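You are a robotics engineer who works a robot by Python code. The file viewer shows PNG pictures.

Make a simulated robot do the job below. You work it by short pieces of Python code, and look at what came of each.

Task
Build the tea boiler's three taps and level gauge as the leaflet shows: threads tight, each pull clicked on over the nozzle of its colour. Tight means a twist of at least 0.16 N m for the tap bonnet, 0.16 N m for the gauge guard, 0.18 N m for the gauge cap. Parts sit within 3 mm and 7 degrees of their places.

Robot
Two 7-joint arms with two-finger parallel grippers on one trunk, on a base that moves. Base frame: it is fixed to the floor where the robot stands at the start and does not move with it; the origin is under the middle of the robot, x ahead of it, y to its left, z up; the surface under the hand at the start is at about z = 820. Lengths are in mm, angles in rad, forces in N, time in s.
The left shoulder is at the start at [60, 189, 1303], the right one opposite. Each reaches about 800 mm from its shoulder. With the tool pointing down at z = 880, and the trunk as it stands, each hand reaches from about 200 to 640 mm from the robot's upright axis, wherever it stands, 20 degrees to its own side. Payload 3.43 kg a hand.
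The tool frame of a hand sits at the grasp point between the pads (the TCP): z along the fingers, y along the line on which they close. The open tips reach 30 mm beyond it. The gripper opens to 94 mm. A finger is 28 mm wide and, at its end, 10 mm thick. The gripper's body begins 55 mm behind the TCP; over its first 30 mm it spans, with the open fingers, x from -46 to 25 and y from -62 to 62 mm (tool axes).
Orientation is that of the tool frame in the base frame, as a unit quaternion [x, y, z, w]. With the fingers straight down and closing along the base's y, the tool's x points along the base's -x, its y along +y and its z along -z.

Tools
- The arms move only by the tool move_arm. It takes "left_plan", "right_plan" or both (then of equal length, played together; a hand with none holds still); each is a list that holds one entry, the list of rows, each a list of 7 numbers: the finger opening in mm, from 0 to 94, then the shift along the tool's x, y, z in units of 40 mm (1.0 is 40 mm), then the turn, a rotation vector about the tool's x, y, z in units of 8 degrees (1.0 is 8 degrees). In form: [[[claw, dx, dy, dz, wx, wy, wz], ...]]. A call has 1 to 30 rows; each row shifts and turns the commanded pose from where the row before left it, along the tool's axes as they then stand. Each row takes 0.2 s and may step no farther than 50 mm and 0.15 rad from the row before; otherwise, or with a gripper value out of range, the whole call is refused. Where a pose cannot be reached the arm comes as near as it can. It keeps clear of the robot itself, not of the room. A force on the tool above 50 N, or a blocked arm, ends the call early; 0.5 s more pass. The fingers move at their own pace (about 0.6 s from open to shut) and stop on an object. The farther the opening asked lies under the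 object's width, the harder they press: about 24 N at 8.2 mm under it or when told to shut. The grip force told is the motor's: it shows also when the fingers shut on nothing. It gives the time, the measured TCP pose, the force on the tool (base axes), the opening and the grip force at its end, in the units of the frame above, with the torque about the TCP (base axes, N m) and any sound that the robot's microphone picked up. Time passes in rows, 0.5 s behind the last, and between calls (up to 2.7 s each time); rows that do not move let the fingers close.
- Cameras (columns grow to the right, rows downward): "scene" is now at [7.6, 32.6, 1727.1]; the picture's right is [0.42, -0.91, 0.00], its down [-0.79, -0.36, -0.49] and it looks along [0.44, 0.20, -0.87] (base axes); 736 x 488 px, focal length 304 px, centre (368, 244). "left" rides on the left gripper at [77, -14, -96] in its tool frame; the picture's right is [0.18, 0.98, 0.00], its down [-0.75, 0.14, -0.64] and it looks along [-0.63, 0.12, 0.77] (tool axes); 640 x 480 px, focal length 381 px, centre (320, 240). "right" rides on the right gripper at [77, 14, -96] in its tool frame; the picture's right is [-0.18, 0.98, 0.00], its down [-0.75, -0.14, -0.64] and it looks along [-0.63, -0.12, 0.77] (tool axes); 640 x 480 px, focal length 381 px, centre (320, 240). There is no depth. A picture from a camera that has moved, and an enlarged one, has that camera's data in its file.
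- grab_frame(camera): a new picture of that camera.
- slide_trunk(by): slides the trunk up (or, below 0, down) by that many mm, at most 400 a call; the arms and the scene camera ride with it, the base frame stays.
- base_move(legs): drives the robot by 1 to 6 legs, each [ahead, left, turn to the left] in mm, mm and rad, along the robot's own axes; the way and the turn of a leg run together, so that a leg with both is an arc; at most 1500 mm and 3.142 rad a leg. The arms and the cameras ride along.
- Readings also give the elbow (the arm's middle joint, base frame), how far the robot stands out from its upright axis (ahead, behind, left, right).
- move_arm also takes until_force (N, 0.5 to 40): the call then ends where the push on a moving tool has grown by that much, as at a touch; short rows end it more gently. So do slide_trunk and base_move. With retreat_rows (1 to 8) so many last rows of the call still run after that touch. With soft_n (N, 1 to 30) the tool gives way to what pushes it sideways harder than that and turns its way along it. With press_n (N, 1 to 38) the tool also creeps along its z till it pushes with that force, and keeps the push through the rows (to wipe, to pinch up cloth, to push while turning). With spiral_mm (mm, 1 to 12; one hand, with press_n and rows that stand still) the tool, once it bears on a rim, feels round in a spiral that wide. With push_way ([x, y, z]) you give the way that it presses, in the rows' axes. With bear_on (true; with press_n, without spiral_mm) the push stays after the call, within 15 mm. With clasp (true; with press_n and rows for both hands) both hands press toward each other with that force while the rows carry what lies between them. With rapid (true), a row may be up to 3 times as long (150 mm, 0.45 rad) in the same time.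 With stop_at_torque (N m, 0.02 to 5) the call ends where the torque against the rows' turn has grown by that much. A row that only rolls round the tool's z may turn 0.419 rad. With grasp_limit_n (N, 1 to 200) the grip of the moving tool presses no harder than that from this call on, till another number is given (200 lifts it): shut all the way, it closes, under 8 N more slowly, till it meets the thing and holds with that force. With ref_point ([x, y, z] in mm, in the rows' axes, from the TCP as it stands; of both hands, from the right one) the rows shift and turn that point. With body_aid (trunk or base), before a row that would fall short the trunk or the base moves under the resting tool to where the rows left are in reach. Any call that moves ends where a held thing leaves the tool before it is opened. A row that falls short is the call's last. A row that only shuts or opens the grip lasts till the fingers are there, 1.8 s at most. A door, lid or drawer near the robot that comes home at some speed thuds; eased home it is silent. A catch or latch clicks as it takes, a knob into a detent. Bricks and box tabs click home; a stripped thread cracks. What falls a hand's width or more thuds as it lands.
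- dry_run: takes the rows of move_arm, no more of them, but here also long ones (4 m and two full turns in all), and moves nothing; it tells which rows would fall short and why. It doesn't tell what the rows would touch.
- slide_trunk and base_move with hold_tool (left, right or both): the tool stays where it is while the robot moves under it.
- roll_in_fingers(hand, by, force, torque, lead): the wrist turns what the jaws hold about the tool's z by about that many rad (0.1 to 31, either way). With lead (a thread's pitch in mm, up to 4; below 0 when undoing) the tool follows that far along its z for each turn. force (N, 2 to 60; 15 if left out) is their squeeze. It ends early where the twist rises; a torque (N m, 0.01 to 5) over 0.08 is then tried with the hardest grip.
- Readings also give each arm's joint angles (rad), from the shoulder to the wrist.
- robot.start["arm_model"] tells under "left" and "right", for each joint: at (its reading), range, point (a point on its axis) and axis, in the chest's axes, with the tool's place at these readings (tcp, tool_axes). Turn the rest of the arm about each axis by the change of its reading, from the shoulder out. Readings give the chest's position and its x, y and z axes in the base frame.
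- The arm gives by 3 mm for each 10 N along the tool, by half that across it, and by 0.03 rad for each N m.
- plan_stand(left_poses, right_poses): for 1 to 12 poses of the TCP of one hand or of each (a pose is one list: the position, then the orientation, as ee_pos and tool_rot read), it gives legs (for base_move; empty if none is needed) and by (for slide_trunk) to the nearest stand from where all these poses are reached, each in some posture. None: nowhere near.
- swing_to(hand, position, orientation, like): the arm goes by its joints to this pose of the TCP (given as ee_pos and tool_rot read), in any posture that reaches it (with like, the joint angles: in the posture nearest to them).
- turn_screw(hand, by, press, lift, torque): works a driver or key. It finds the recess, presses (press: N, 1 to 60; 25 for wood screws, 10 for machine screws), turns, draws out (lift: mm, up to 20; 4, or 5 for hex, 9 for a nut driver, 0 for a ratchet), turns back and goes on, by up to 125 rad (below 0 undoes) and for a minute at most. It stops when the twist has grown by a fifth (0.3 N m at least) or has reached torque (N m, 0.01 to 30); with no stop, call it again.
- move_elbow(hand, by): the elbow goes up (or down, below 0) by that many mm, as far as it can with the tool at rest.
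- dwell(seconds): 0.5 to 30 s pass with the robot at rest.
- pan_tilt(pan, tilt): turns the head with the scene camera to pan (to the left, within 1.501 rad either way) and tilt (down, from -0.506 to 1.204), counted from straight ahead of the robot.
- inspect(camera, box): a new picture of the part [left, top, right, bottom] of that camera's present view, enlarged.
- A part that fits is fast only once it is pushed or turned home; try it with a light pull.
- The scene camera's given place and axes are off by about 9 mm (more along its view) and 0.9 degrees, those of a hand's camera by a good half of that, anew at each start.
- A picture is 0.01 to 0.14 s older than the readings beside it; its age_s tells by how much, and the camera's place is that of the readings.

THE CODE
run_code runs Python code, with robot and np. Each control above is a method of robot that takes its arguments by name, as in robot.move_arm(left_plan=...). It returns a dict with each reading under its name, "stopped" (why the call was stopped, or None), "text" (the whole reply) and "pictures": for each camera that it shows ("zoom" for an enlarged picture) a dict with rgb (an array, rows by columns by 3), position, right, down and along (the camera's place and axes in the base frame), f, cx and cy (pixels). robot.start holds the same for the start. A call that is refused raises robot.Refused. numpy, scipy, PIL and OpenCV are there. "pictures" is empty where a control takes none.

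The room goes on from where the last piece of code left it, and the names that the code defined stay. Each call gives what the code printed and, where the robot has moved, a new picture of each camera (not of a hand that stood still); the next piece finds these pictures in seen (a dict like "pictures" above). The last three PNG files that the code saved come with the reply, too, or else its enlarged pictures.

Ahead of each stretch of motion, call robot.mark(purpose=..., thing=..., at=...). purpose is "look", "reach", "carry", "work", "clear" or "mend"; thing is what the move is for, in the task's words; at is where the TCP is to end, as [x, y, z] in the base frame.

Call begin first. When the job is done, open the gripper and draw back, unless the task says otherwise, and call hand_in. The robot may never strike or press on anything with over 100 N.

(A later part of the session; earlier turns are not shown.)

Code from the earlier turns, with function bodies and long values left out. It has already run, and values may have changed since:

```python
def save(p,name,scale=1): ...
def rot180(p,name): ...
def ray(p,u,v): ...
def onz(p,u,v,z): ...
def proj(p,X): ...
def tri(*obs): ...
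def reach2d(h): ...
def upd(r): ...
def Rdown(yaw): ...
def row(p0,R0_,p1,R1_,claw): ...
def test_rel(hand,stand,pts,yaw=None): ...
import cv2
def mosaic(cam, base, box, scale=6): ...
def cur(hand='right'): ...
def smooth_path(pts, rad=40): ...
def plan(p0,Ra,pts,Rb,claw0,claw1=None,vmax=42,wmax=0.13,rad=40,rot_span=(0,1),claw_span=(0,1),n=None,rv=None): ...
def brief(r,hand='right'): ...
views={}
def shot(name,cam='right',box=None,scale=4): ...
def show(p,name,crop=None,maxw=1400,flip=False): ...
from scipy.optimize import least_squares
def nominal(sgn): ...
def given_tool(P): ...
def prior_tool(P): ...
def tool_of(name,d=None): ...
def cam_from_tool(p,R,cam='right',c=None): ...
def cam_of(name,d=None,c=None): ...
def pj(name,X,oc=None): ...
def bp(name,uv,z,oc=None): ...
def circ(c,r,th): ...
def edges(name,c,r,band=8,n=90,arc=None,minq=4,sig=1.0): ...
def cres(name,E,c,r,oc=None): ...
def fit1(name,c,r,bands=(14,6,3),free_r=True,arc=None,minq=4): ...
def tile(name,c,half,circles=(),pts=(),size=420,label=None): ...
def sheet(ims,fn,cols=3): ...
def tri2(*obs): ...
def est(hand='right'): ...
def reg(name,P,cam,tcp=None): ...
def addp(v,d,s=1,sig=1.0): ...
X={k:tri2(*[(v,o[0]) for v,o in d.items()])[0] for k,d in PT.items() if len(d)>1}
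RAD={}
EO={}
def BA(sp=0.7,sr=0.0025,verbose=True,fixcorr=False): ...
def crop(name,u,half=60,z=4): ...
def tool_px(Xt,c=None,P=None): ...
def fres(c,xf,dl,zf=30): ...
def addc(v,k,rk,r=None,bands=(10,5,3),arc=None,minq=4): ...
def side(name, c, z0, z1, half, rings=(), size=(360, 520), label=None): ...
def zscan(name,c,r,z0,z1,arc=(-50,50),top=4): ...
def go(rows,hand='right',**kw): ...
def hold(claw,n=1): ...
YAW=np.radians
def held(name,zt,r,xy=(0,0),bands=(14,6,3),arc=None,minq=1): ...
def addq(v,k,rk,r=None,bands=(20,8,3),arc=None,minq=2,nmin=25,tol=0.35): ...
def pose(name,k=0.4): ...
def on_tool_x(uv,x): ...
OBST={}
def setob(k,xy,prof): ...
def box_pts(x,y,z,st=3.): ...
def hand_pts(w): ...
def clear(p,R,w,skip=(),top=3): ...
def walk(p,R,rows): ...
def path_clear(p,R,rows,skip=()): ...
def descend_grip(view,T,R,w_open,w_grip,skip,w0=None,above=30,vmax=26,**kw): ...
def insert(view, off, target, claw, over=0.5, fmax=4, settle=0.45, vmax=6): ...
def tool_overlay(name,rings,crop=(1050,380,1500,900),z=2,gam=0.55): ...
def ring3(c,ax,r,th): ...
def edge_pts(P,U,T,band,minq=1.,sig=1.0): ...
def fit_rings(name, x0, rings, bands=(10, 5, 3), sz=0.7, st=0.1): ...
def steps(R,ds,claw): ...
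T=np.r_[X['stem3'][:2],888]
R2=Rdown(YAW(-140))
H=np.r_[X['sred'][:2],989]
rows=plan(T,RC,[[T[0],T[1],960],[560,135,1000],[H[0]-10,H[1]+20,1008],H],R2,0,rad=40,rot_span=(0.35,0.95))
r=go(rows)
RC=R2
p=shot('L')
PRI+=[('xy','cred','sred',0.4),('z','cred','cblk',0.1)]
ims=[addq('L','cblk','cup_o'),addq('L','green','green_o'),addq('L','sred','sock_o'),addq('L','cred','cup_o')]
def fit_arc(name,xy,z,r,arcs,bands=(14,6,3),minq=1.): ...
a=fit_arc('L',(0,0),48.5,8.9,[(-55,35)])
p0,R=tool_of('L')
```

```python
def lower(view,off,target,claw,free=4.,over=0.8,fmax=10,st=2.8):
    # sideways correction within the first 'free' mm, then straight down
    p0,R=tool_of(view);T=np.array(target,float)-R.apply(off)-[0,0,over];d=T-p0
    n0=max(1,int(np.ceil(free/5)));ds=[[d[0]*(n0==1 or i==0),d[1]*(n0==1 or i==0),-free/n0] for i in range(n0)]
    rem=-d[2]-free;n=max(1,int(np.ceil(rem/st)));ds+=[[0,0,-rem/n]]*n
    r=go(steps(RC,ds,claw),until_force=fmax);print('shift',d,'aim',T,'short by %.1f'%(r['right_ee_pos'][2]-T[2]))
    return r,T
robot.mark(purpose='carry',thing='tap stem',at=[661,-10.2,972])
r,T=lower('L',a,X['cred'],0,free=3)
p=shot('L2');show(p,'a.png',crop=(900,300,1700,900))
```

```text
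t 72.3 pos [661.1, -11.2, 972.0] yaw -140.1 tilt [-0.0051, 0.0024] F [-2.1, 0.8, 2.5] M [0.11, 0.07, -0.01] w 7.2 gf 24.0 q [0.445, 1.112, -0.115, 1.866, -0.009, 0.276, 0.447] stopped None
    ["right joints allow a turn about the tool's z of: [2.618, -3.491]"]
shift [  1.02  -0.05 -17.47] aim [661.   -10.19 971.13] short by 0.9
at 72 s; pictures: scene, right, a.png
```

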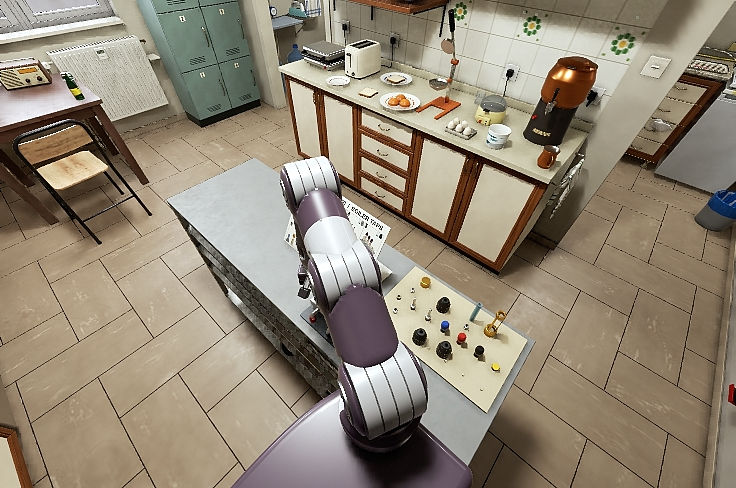

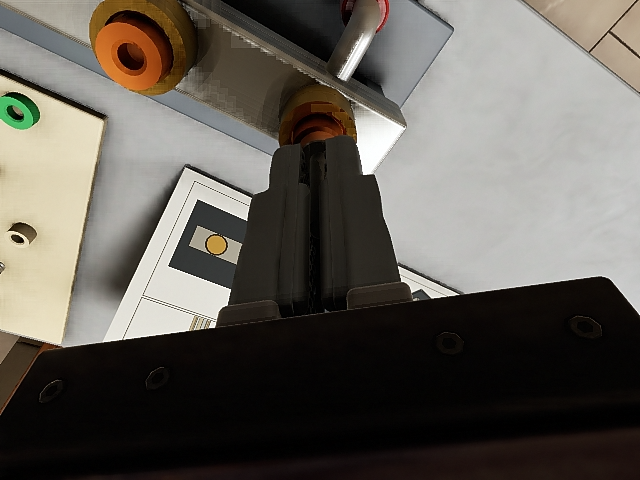

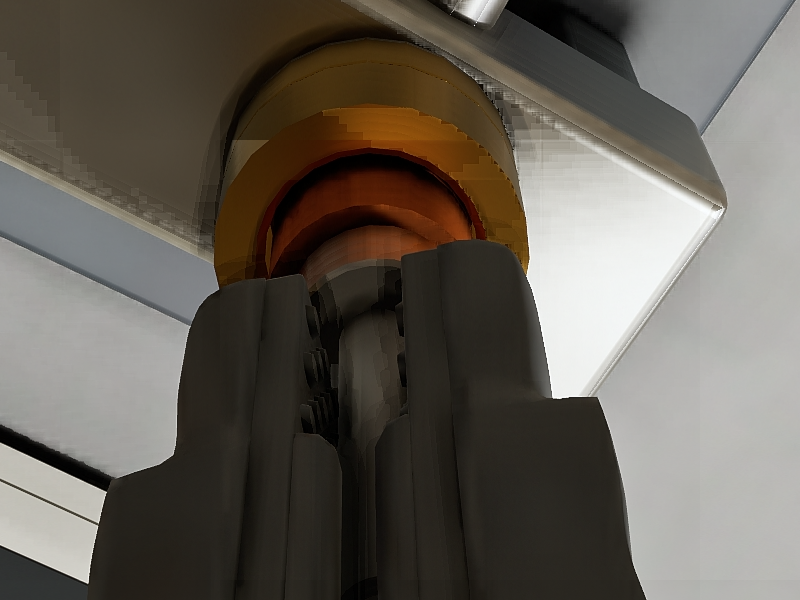

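```python
LM={'green':'green_o','bonA':'bon_i','bonB':'bon_i','bonC':'bon_i','blu':'pull_t','red':'pull_t','blk':'pull_t','tube':'tube_o','sred':'sock_o','sblk':'sock_o','sblu':'sock_o','cblk':'cup_o','cblu':'cup_o'}
X['cblu']=np.r_[X['sblu'][:2],923.5];PRI+=[('xy','cblu','sblu',0.4),('z','cblu','cblk',0.1)]
def hidden_mask(name):
    P=views[name];m=np.zeros(P['rgb'].shape[:2],np.uint8);w=P['w']
    for sg in (1,-1):
        for B_ in (box_pts((-14,14),(0,10),(3,31),30),box_pts((-14,14),(0,15),(-45,3),60)):
            U=tool_px((B_+[0,w/2,0])*[1,sg,1],P=P);cv2.fillConvexPoly(m,cv2.convexHull(U.astype(np.int32)),1)
    cv2.fillConvexPoly(m,(np.array([[0,700],[1280,540],[1280,700]])*2).astype(np.int32),1)
    return m
def auto(name,extra=(),ba=True,skip=()):
    P=views[name];m=hidden_mask(name);H_,W_=m.shape;ims=[]
    for k,rk in list(LM.items())+list(extra):
        if k in skip: continue
        o,C=cam_of(name)
        if (X[k]-o)@C[:,2]<50: continue
        U=pj(name,circ(X[k],RAD[rk],np.linspace(0,6.28,24))).astype(int)
        ok=(U[:,0]>20)&(U[:,0]<W_-20)&(U[:,1]>20)&(U[:,1]<H_-20);vis=np.zeros(24,bool);vis[ok]=m[U[ok,1],U[ok,0]]==0
        if vis.mean()<0.4: continue
        px=P['f']/np.linalg.norm(X[k]-o)
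        ims.append(addq(name,k,rk,bands=(int(min(2.2*px,0.5*RAD[rk]*px))+2,6,3),nmin=35,minq=1.5,tol=0.25))
    if ba: BA()
    return ims
for i in '12': X['rod'+i]=np.r_[X['stem'+i][:2],890.2];PRI+=[('xy','rod'+i,'stem'+i,0.3),('z','rod'+i,890.2,0.3)]
RAD['rod_o']=3.95
def tap(k,prof): setob(k,X[k],[(17,913.3),(11,923.5)]+prof)
tap('sred',[(9,932),(4,976)])
p1=T
R2=Rdown(YAW(-140));H=np.r_[X['stem2'][:2],942]
rows=hold(22)+plan(p1,RC,[[p1[0],p1[1],1035],[575,150,1010],[H[0]+15,H[1]-6,975],H],R2,22,rad=35)
print(len(rows),path_clear(p1,RC,rows),robot.dry_run(right_plan=[rows])['text'])
robot.mark(purpose='reach',thing='tap stem',at=H.tolist())
r=go(rows);RC=R2
p=shot('M');print(H,prior_tool(p)[0]);show(p,'a.png',maxw=1280)
ims=auto('M',[('rod2','rod_o'),('rod1','rod_o')]);sheet(ims,'b.png',5);print(X['rod2'],tool_of('M')[0])
```

```text
13 [((6.9, 'fing', 'sred'), 0), ((6.9, 'fing', 'sred'), 1)] every row is in reach
t 75.8 pos [446.5, 195.6, 941.3] yaw -140.0 tilt [-0.0014, 0.0038] F [0.4, -1.0, 0.4] M [-0.01, 0.01, -0.03] w 22.1 gf 0.1 q [1.189, 1.189, -0.056, 1.719, -0.01, 0.29, -0.297] stopped None
    ["right joints allow a turn about the tool's z of: [3.316, -2.618]"]
[445.35 196.23 942.  ] [446.5  195.24 941.21]
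M bonC bon_i d=[ 0.4  -0.22] r=4.62 n=70 
M rod2 rod_o d=[0.03 0.05] r=3.95 n=87 
M rod1 rod_o d=[-0.18 -0.06] r=3.96 n=80 
chi2 387.7 n 6344 corr [-5.88 -2.29  2.67] [-11.94  -4.     5.98] sd [0.14 0.14 0.15] [0.78 0.98 0.82]
[445.38 196.14 890.16] [446.85 195.2  941.78]
at 76 s; pictures: scene, right, a.png, b.png
```

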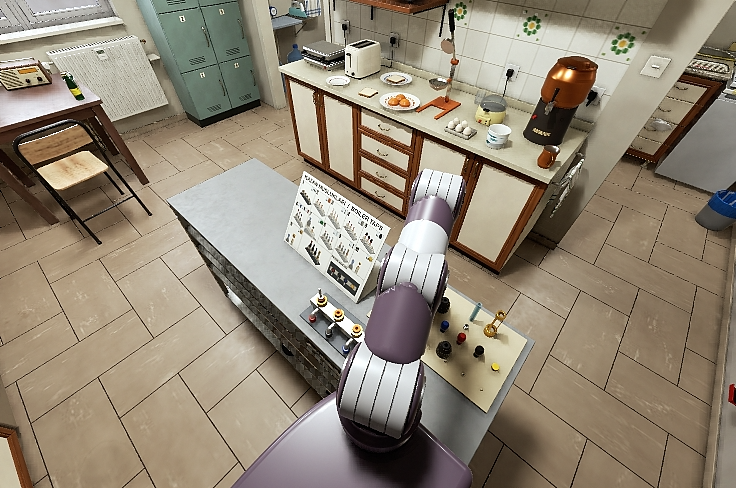

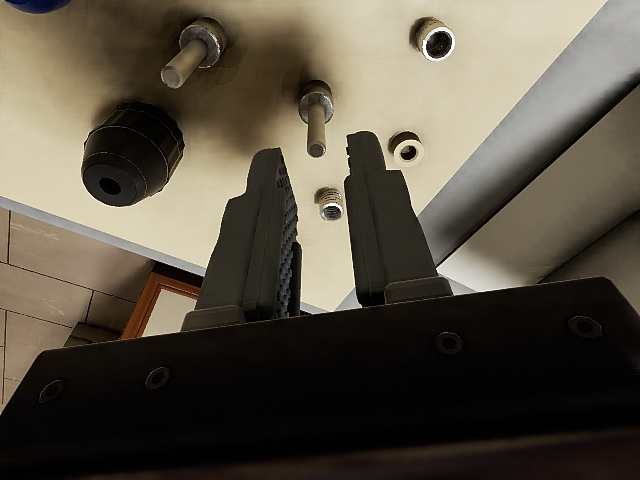

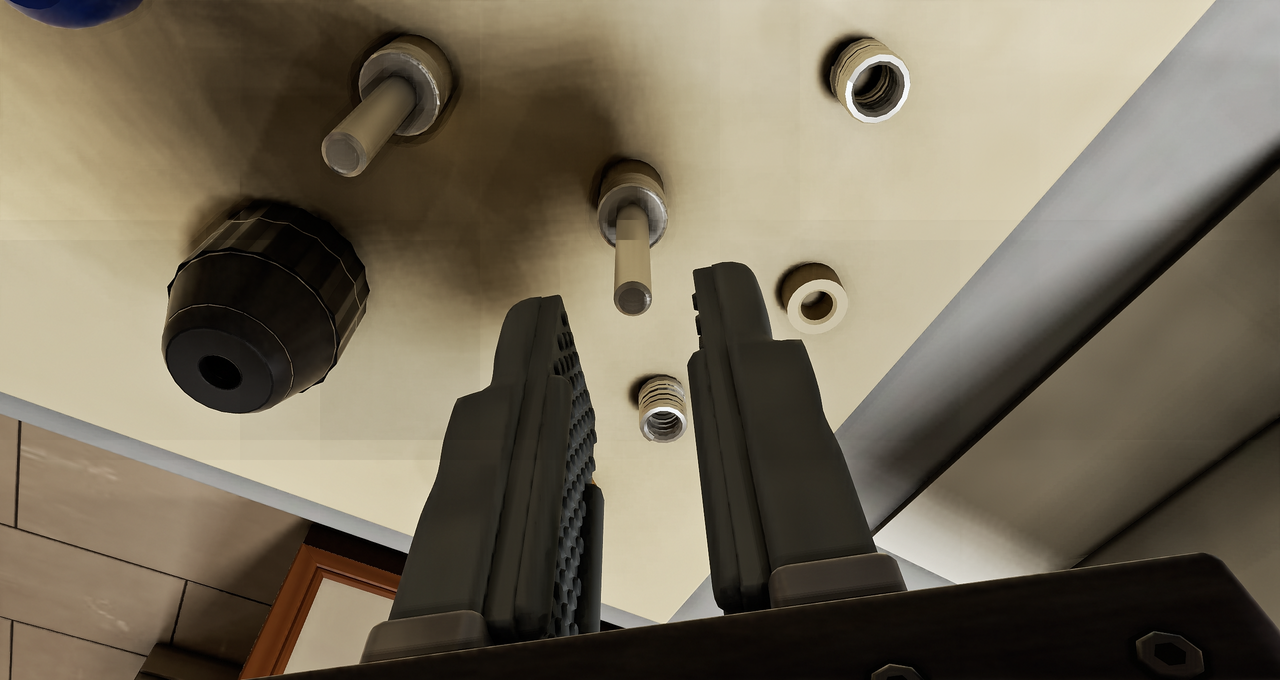

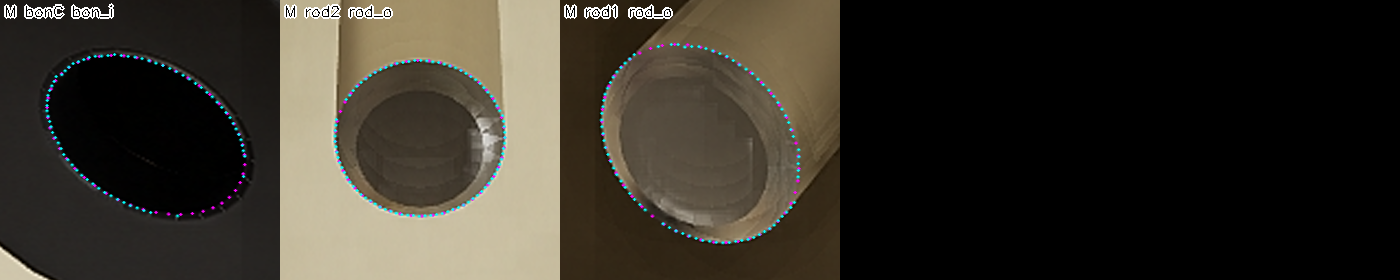

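```python
T=np.r_[X['rod2'][:2],888]
robot.mark(purpose='reach',thing='tap stem',at=T.tolist())
r=descend_grip('M',T,RC,20,0,('stem2',),w0=22,above=35,vmax=22)
assert 5<r['right_grip_width']<9
setob('stem2',X['stem2'],[(9,840)])
R2=Rdown(YAW(-160));H=np.r_[X['cblk'][:2],987]
rows=plan(T,RC,[[T[0],T[1],965],[H[0]-25,H[1]+15,1008],H],R2,0,rad=40,rot_span=(0.3,0.95))
print(len(rows),path_clear(T,RC,rows),robot.dry_run(right_plan=[rows])['text'])
robot.mark(purpose='carry',thing='tap stem',at=[H[0],H[1],972])
r=go(rows);RC=R2
p=shot('N');print(H,prior_tool(p)[0]);show(p,'a.png',maxw=1280)
ims=auto('N');sheet(ims,'b.png',5)
a=fit_arc('N',(0,0),48.5,8.9,[(-55,35)])
p0,R=tool_of('N');print(p0,R.apply([0,0,1])*1000,'collar',p0+R.apply(a),'cup',X['cblk'])
```

```text
clearance [((24.3, 'fing', 'stem1'), 3), ((26.0, 'fing', 'stem1'), 2)]
t 77.8 pos [444.9, 195.6, 887.9] yaw -140.0 tilt [0.0, 0.0] F [0.0, -0.8, 0.2] M [0.01, 0.01, 0.0] w 7.1 gf 23.6 q [1.194, 1.335, -0.035, 1.59, -0.005, 0.25, -0.305] stopped None
    ["right joints allow a turn about the tool's z of: [3.316, -2.618]"]
10 [((28.1, 'fing', 'stem2'), 0), ((33.5, 'fing', 'sblk'), 9)] every row is in reach
t 80.3 pos [659.3, 62.3, 988.3] yaw -160.3 tilt [-0.0007, 0.0039] F [-0.4, 0.5, -0.5] M [-0.02, -0.01, -0.01] w 7.3 gf 24.4 q [0.545, 0.894, 0.096, 2.047, -0.009, 0.106, 0.698] stopped None
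    ["right joints allow a turn about the tool's z of: [2.269, -3.665]"]
[660.09  63.74 987.  ] [658.67  62.69 987.57]
N green green_o d=[0.29 0.04] r=10.38 n=86 
N sred sock_o d=[-0.27  0.32] r=16.83 n=71 
N sblk sock_o d=[-0.16  0.18] r=16.82 n=55 
N sblu sock_o d=[-0.1  -0.03] r=16.81 n=75 
N cblk cup_o d=[-0.16  0.18] r=10.86 n=49 
N cblu cup_o d=[-0.36  0.32] r=10.87 n=84 
chi2 407.5 n 6770 corr [-5.87 -2.28  2.67] [-11.84  -4.04   5.98] sd [0.14 0.13 0.15] [0.76 0.95 0.81]
arc centre [ 0.19 -0.07] n 45 med 0.02
[659.08  62.51 987.95] [   1.44    3.5  -999.99] collar [659.3   62.81 939.45] cup [660.04  63.75 923.32]
at 80 s; pictures: scene, right, a.png, b.png
```

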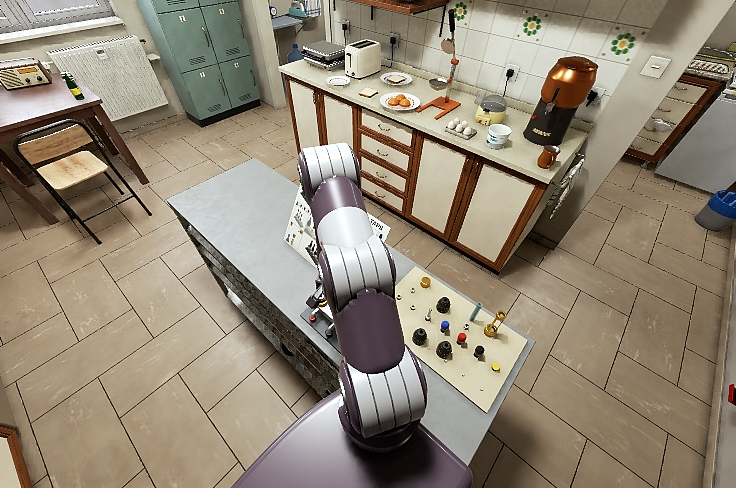

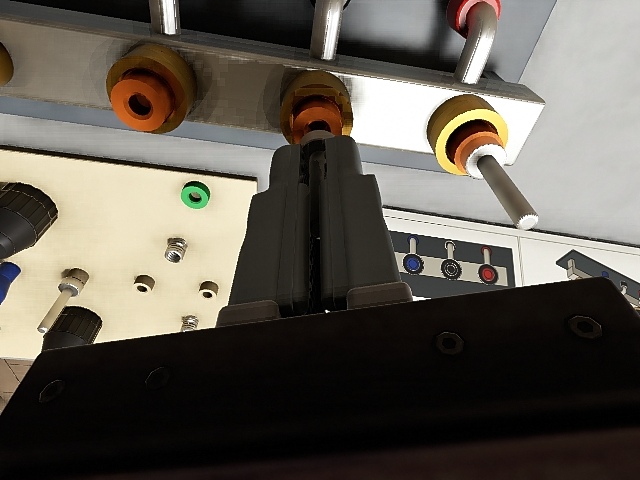

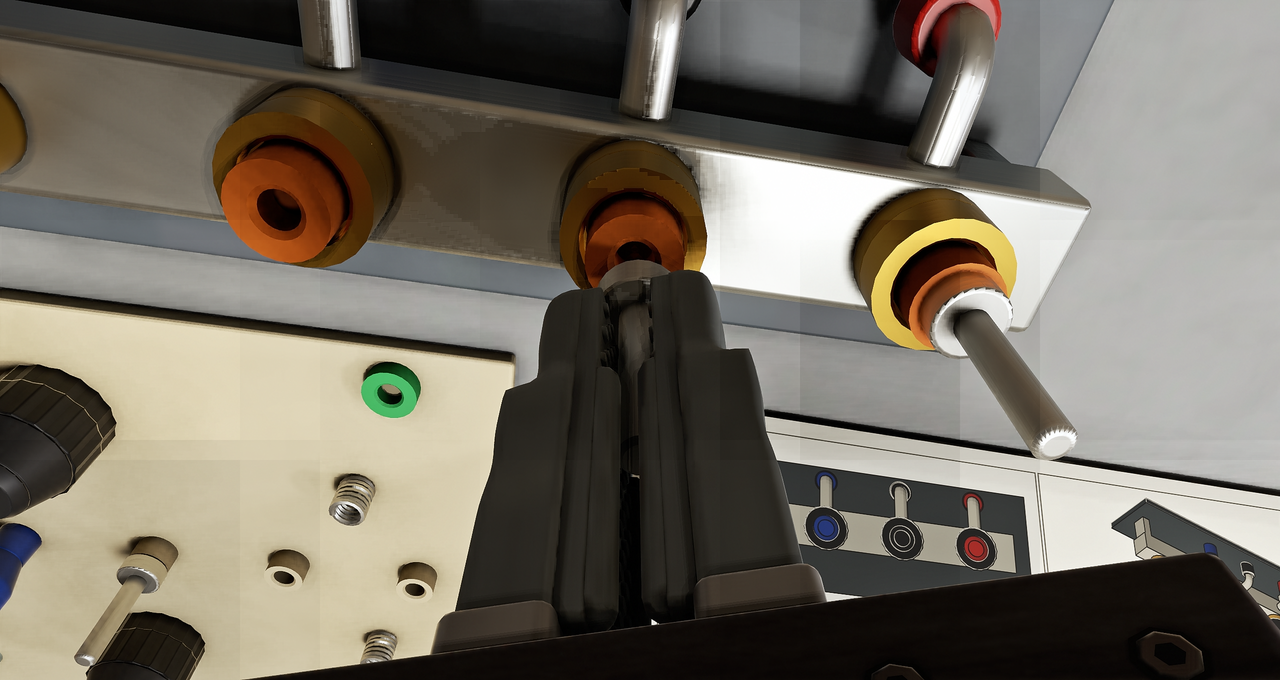

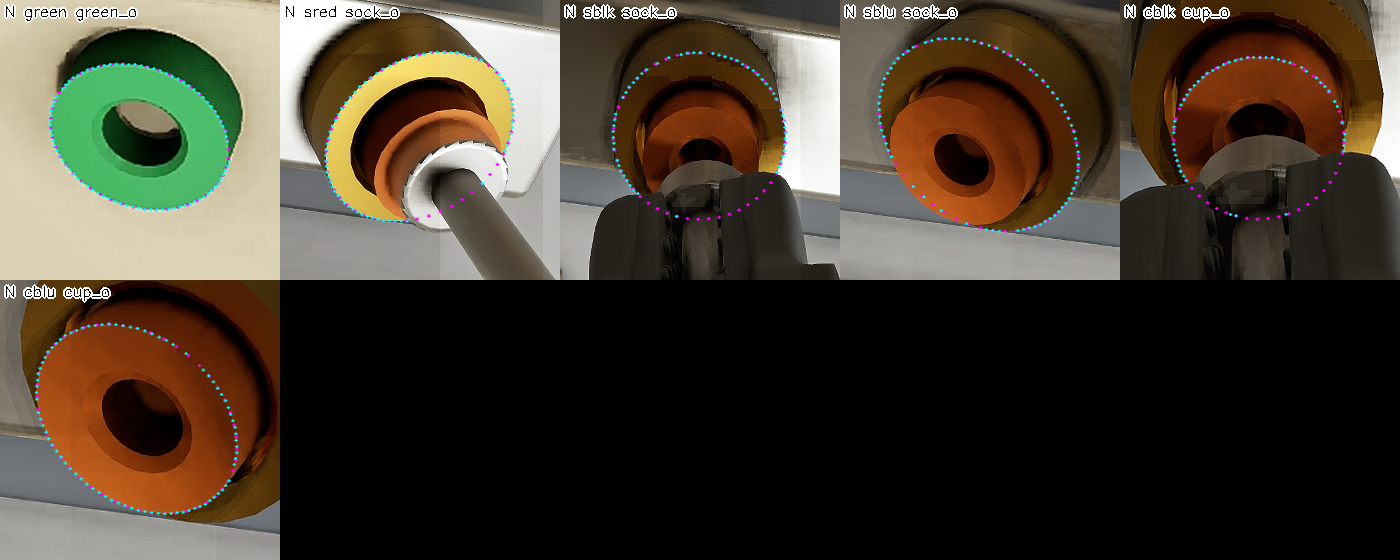

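```python
robot.mark(purpose='carry',thing='tap stem',at=[659.8,63.5,972])
r,T=lower('N',a,X['cblk'],0,free=3,over=0.6)
assert r['right_ee_pos'][2]-T[2]<2.2 and r['stopped'] is None
LM.pop('cblk');tap('sblk',[(9,932),(4,976)])
p1=T;R2=Rdown(YAW(-160));H=np.r_[X['rod1'][:2],942]
rows=hold(22)+plan(p1,RC,[[p1[0],p1[1],1035],[H[0]+25,H[1]-22,980],H],R2,22,rad=35)
print(len(rows),path_clear(p1,RC,rows))
robot.mark(purpose='reach',thing='tap stem',at=H.tolist())
r=go(rows);RC=R2
p=shot('O');print(H,prior_tool(p)[0])
ims=auto('O',[('rod1','rod_o')]);print(X['rod1'],tool_of('O')[0]);assert ('O','rod1','rod_o') in EO
T=np.r_[X['rod1'][:2],888]
robot.mark(purpose='reach',thing='tap stem',at=T.tolist())
r=descend_grip('O',T,RC,20,0,('stem1',),w0=22,above=35,vmax=22)
assert 5<r['right_grip_width']<9
setob('stem1',X['stem1'],[(9,840)])
R2=Rdown(YAW(-170));H=np.r_[X['cblu'][:2],987]
rows=plan(T,RC,[[T[0],T[1],975],[H[0]-25,H[1]+14,1008],H],R2,0,rad=40,rot_span=(0.3,0.95))
print(len(rows),path_clear(T,RC,rows),robot.dry_run(right_plan=[rows])['text'])
robot.mark(purpose='carry',thing='tap stem',at=[H[0],H[1],972])
r=go(rows);RC=R2
p=shot('P');print(H,prior_tool(p)[0]);show(p,'a.png',maxw=1280)
ims+=auto('P');sheet(ims,'b.png',5)
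a=fit_arc('P',(0,0),48.5,8.9,[(-55,35)])
p0,R=tool_of('P');print(p0,R.apply([0,0,1])*1000,'collar',p0+R.apply(a),'cup',X['cblu'])
```

```text
t 81.8 pos [660.3, 63.9, 971.9] yaw -160.2 tilt [0.0013, 0.0043] F [0.3, 0.0, 2.7] M [0.01, -0.02, -0.01] w 7.3 gf 24.3 q [0.546, 0.937, 0.11, 2.019, -0.005, 0.077, 0.689] stopped None
    ["right joints allow a turn about the tool's z of: [2.443, -3.84]"]
shift [  0.74   0.94 -16.73] aim [659.82  63.45 971.21] short by 0.7
12 [((6.7, 'fing', 'sblk'), 0), ((6.7, 'fing', 'sblk'), 1)]
t 85.1 pos [445.6, 257.3, 941.3] yaw -160.2 tilt [-0.0023, 0.0016] F [0.2, 1.0, 0.0] M [-0.02, 0.04, 0.01] w 22.1 gf 0.1 q [1.333, 1.098, 0.08, 1.731, -0.003, 0.23, -0.099] stopped None
    ["right joints allow a turn about the tool's z of: [3.142, -2.967]"]
[445.37 256.07 942.  ] [445.58 257.14 941.76]
O blu pull_t d=[-0.36  0.44] r=7.93 n=88 
O red pull_t d=[-0.2  0.5] r=7.94 n=76 
O tube tube_o d=[-0.76  0.59] r=7.97 n=43 
O rod1 rod_o d=[-0.76  0.45] r=3.96 n=85 
chi2 419.4 n 7068 corr [-5.91 -2.29  2.67] [-11.87  -3.78   5.93] sd [0.14 0.13 0.15] [0.75 0.93 0.8 ]
[445.08 256.24 890.28] [445.92 256.83 941.51]
clearance [((16.4, 'fing', 'blu'), 3), ((18.9, 'fing', 'blu'), 2)]
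t 87.3 pos [445.0, 257.2, 888.3] yaw -160.2 tilt [0.0016, 0.0023] F [1.0, -0.1, -0.2] M [-0.04, -0.01, -0.02] w 6.8 gf 23.9 q [1.333, 1.248, 0.098, 1.602, -0.009, 0.194, -0.093] stopped None
    ["right joints allow a turn about the tool's z of: [3.142, -2.967]"]
10 [((28.2, 'fing', 'stem1'), 0), ((33.5, 'fing', 'sblu'), 9)] every row is in reach
t 89.9 pos [659.6, 138.5, 987.6] yaw -170.0 tilt [-0.006, -0.0005] F [-0.8, -0.9, -0.5] M [-0.02, 0.0, 0.02] w 6.8 gf 24.1 q [0.684, 0.686, 0.415, 2.112, 0.012, -0.079, 0.707] stopped None
    ["right joints allow a turn about the tool's z of: [2.269, -3.665]"]
[659.94 139.18 987.  ] [660.17 139.02 987.2 ]
P bonA bon_i d=[-0.39 -0.14] r=4.59 n=87 
P bonB bon_i d=[-0.34 -0.12] r=4.62 n=90 
P sred sock_o d=[-0.26  0.01] r=16.84 n=39 
P sblk sock_o d=[-0.28 -0.05] r=16.87 n=71 
P sblu sock_o d=[-0.32 -0.06] r=16.86 n=49 
P cblu cup_o d=[-0.35 -0.03] r=10.93 n=47 
chi2 464.4 n 7457 corr [-5.91 -2.28  2.67] [-11.8   -3.78   5.96] sd [0.13 0.13 0.15] [0.73 0.9  0.79]
arc centre [ 0.61 -0.  ] n 45 med 0.02
[660.52 139.06 987.21] [  -3.25   -2.01 -999.99] collar [660.96 139.07 938.71] cup [659.93 139.18 923.34]
at 90 s; pictures: scene, right, a.png, b.png
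```

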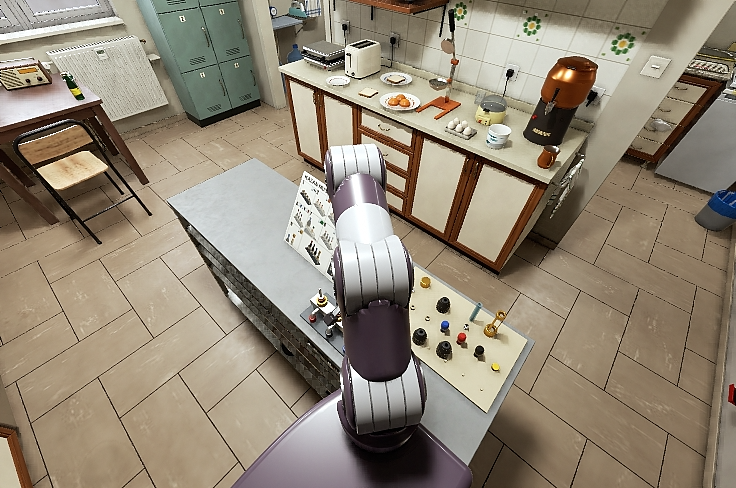

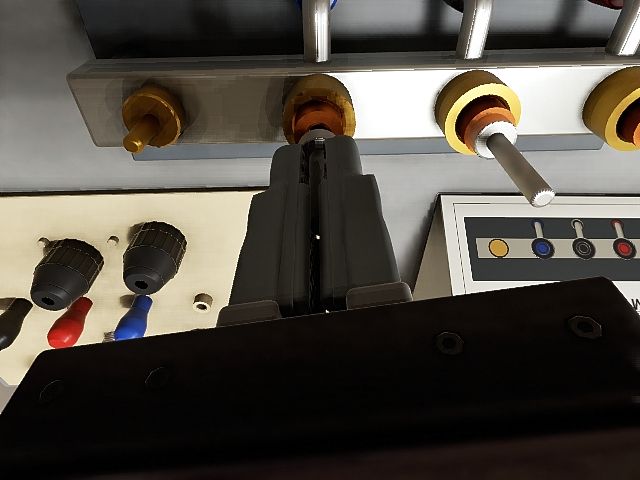

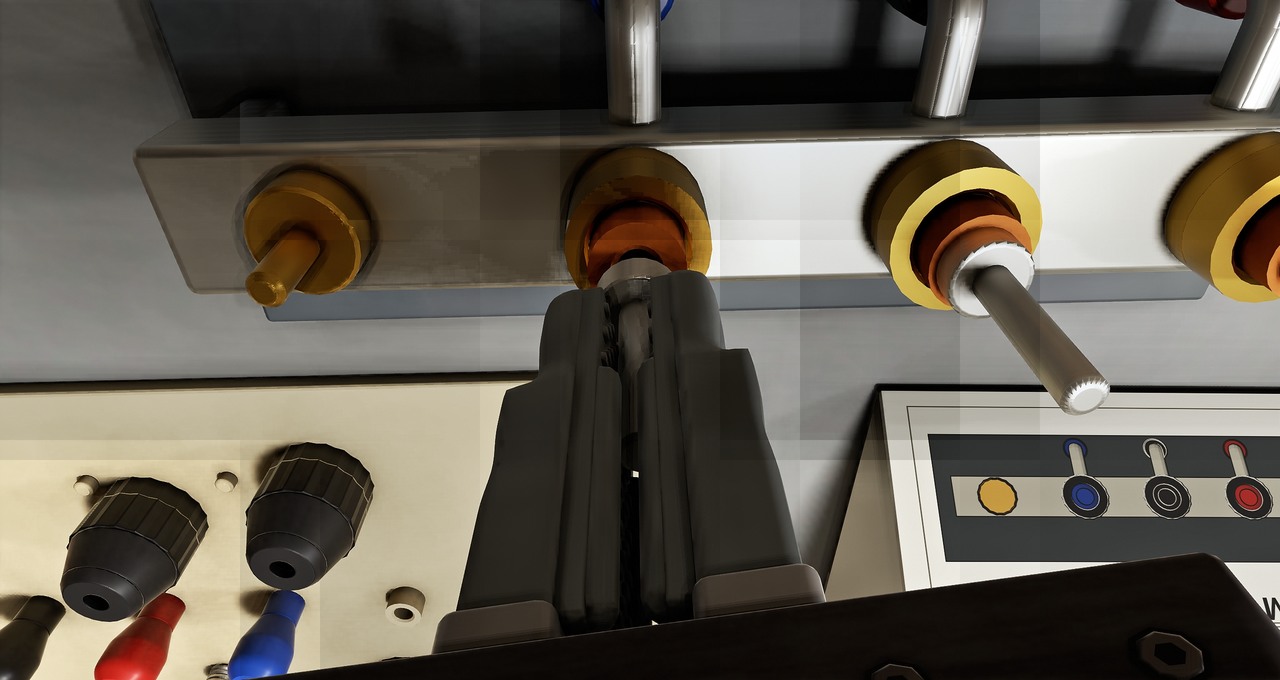

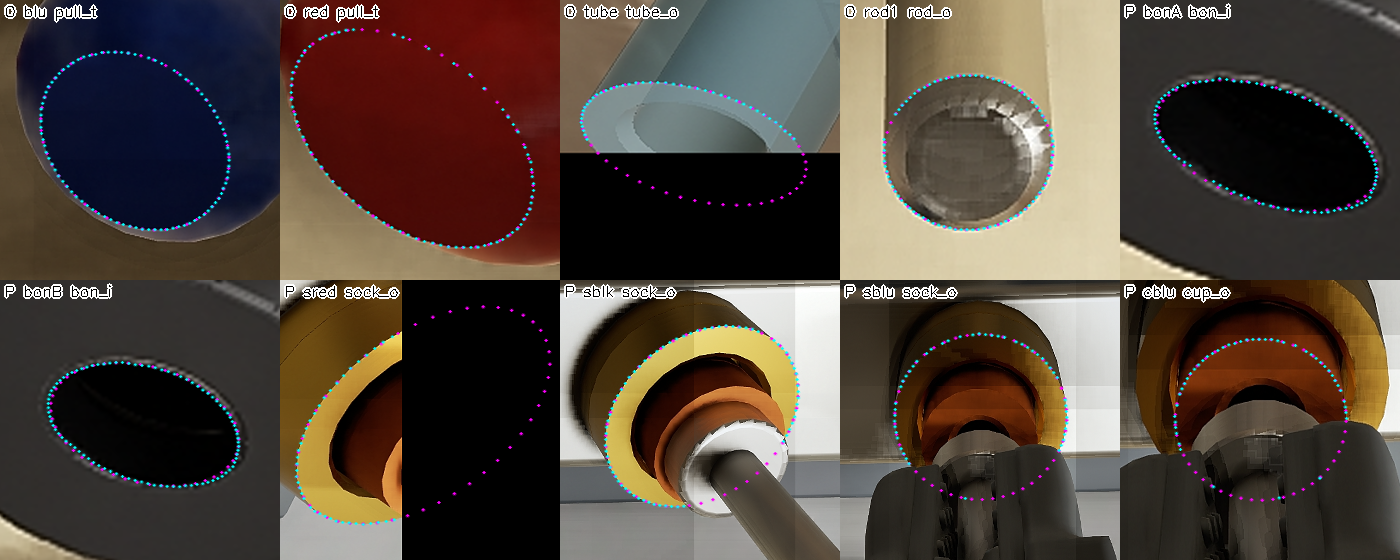

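```python
X['rred']=np.r_[X['cred'][:2],974.1];X['rblk']=np.r_[X['cblk'][:2],974.1];PRI+=[('z','rred',974.1,0.3),('z','rblk','rred',0.1),('xy','rred','cred',1.0),('xy','rblk','cblk',1.0)]
ims=[addq('N','rred','rod_o',bands=(14,6,3)),addq('P','rblk','rod_o',bands=(14,6,3))];BA();print(X['rred'],X['cred'],X['rblk'],X['cblk'])
robot.mark(purpose='carry',thing='tap stem',at=[659.5,139.2,972])
r,T=lower('P',a,X['cblu'],0,free=3,over=0.6)
assert r['right_ee_pos'][2]-T[2]<2.2 and r['stopped'] is None
LM.pop('cblu');tap('sblu',[(9,932),(4,976)])
p1=T;R2=Rdown(YAW(-175));H=np.r_[X['spr2'][:2],915]
rows=hold(22)+plan(p1,RC,[[p1[0],p1[1],1035],[H[0]+20,H[1]-3,975],H],R2,22,26,rad=35)
print(len(rows),path_clear(p1,RC,rows))
robot.mark(purpose='reach',thing='tap spring',at=H.tolist())
r=go(rows);RC=R2
p=shot('Q');print(H,prior_tool(p)[0]);show(p,'a.png',maxw=1280)
ims+=auto('Q');sheet(ims,'b.png',5)
sheet([side(v,X['spr2'],815,860,12,[(844.5,7.2),(828,7.2)]) for v in ('Q','M','G','N')],'c.png',4)
```

```text
N rred rod_o d=[-0.52 -1.72] r=3.48 n=60 DROPPED
P rblk rod_o d=[-0.74  0.39] r=3.97 n=66 
chi2 466.3 n 7535 corr [-5.91 -2.28  2.68] [-11.78  -3.8    5.96] sd [0.13 0.13 0.15] [0.73 0.9  0.79]
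[660.54 -10.25 974.16] [660.54 -10.25 923.31] [659.36  64.22 974.17] [660.03  63.76 923.3 ]
t 91.4 pos [659.1, 138.8, 972.4] yaw -170.0 tilt [-0.006, -0.0005] F [-0.6, 0.8, 3.2] M [0.06, 0.05, 0.0] w 6.8 gf 23.8 q [0.682, 0.733, 0.431, 2.079, 0.037, -0.105, 0.686] stopped None
    ["right joints allow a turn about the tool's z of: [5.061, -3.665]"]
shift [ -1.04   0.12 -15.98] aim [659.49 139.17 971.21] short by 1.2
10 [((6.6, 'fing', 'sblu'), 0), ((6.6, 'fing', 'sblu'), 1)]
t 94.4 pos [498.8, 161.5, 916.1] yaw -175.3 tilt [-0.0001, 0.002] F [0.2, -0.5, -0.2] M [-0.01, 0.01, 0.0] w 26.1 gf 0.1 q [1.058, 1.063, 0.283, 1.609, -0.003, 0.187, 0.442] stopped None
    ["right joints allow a turn about the tool's z of: [2.443, -3.316]"]
[497.97 160.97 915.  ] [497.77 160.81 915.9 ]
Q blu pull_t d=[-0.33  0.53] r=7.95 n=87 
chi2 468.4 n 7628 corr [-5.91 -2.27  2.68] [-11.74  -3.83   5.98] sd [0.13 0.13 0.15] [0.72 0.89 0.79]
at 94 s; pictures: scene, right, a.png, b.png, c.png
```

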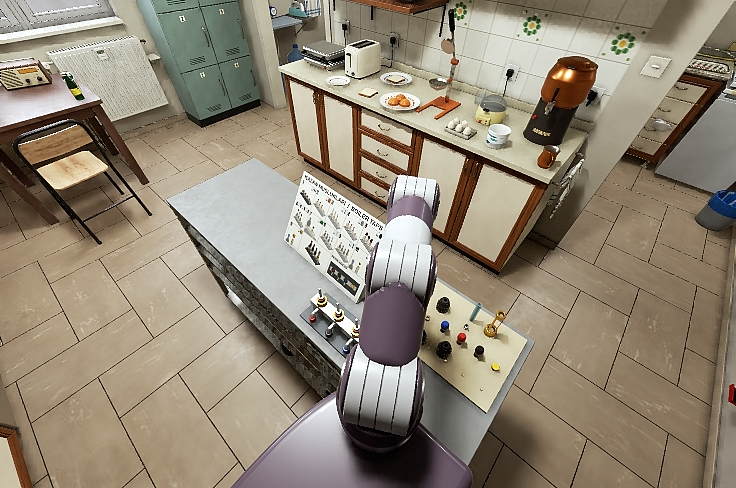

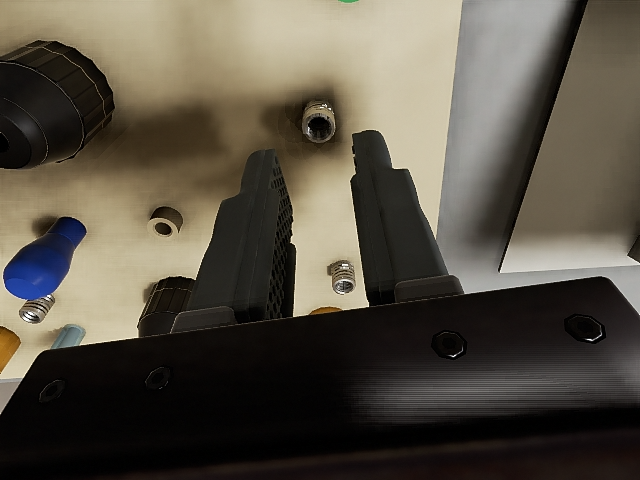

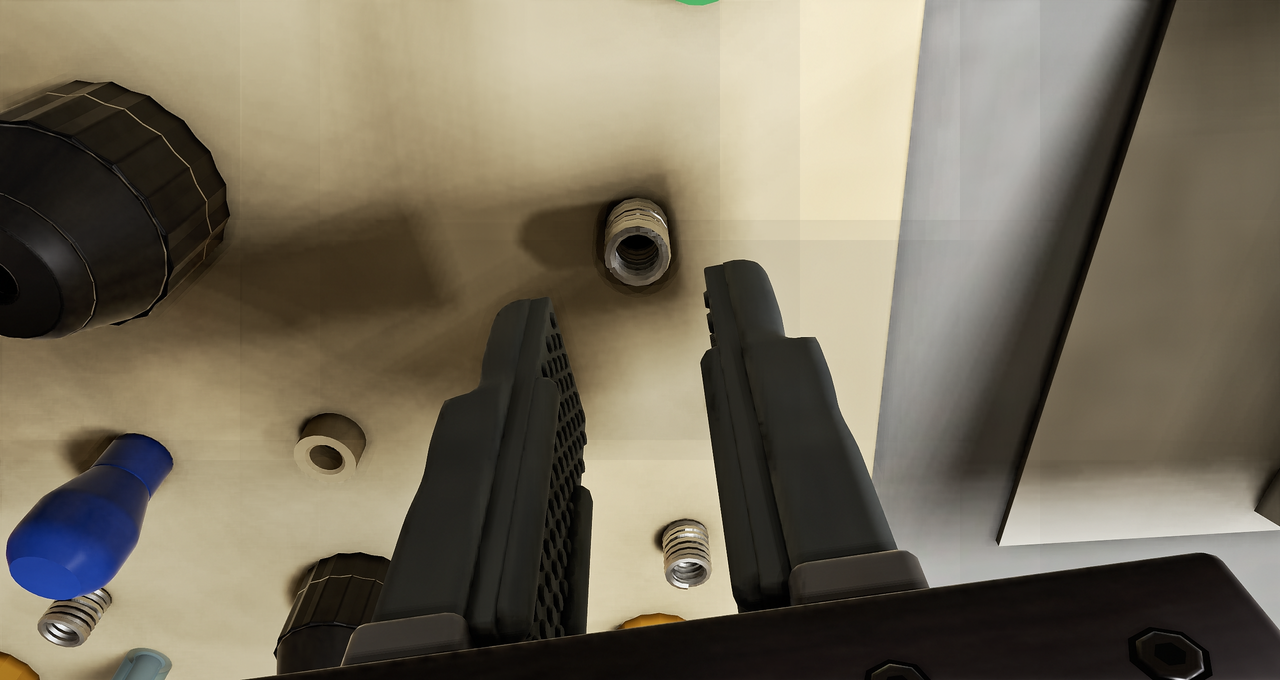

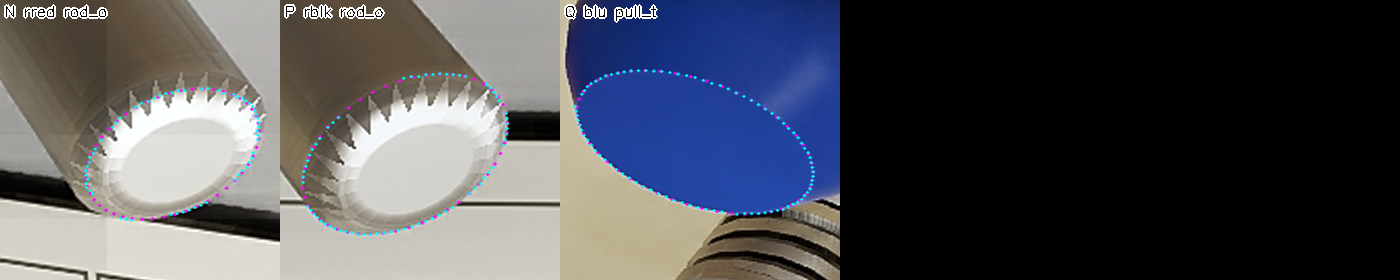

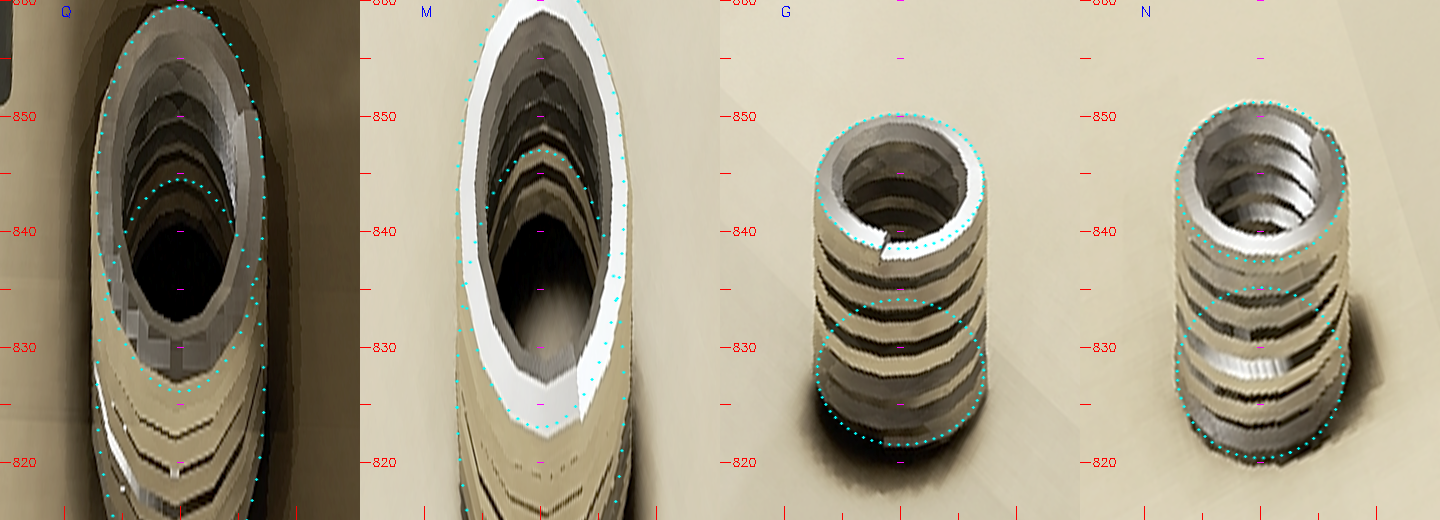

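```python
T=np.r_[X['spr2'][:2],863.5]
robot.mark(purpose='reach',thing='tap spring',at=T.tolist())
r=descend_grip('Q',T,RC,26,9,('spr2',),above=35,vmax=22)
assert 12<r['right_grip_width']<16
OBST.pop('spr2')
R2=Rdown(YAW(-150));H=np.r_[X['rred'][:2],1018]
rows=plan(T,RC,[[T[0],T[1],950],[590,125,1015],[H[0]-12,H[1]+14,1035],H],R2,9,rad=40,rot_span=(0.35,0.95))
print(len(rows),path_clear(T,RC,rows),robot.dry_run(right_plan=[rows])['text'])
robot.mark(purpose='carry',thing='tap spring',at=[H[0],H[1],968])
r=go(rows);RC=R2
p=shot('R');print(H,prior_tool(p)[0]);show(p,'a.png',maxw=1280)
X['rblu']=np.r_[X['cblu'][:2],974.1];PRI+=[('z','rblu','rred',0.1),('xy','rblu','cblu',1.0)]
ims=auto('R',[('rblk','rod_o')]);sheet(ims,'b.png',5)
p0,R=tool_of('R');print(p0)
loc=lambda Xw:R.inv().apply(np.array(Xw)-p0)
sheet([tool_overlay('R',[((0,0,36),7.4),((0,0,18.5),7.4),(loc(X['rred']),3.95),(loc(np.r_[X['cred'][:2],930.7]),8.9)],(1130,330,1430,900),z=2)],'c.png',1)
```

```text
clearance [((29.7, 'fing', 'green'), 3), ((29.9, 'fing', 'stem2'), 2)]
t 96.3 pos [497.4, 161.8, 863.0] yaw -175.3 tilt [0.0018, 0.0041] F [-1.3, 0.3, 0.2] M [0.01, 0.0, -0.02] w 14.9 gf 15.4 q [1.058, 1.222, 0.288, 1.477, -0.007, 0.155, 0.443] stopped None
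    ["right joints allow a turn about the tool's z of: [2.443, -3.316]"]
11 [((12.0, 'fing', 'sred'), 10), ((17.9, 'fing', 'sred'), 9)] every row is in reach
t 99.6 pos [658.8, -8.9, 1017.4] yaw -150.3 tilt [-0.0024, 0.0014] F [-0.9, -0.5, -0.1] M [0.0, -0.02, -0.01] w 14.9 gf 15.9 q [0.454, 0.801, 0.251, 1.71, -0.002, 0.379, 0.606] stopped None
    ["right joints allow a turn about the tool's z of: [2.269, -3.491]"]
[ 660.53  -10.24 1018.  ] [ 658.62   -9.48 1017.01]
R green green_o d=[-0.09  0.16] r=10.43 n=88 
R sred sock_o d=[-0.13 -0.18] r=16.90 n=72 
R sblk sock_o d=[-0.15  0.07] r=16.90 n=77 
R rblk rod_o d=[-0.2   0.47] r=3.66 n=53 DROPPED
chi2 477.5 n 7877 corr [-5.9  -2.27  2.69] [-11.73  -3.91   6.01] sd [0.13 0.13 0.15] [0.71 0.88 0.78]
[ 658.73   -9.38 1016.48]
at 100 s; pictures: scene, right, a.png, b.png, c.png
```

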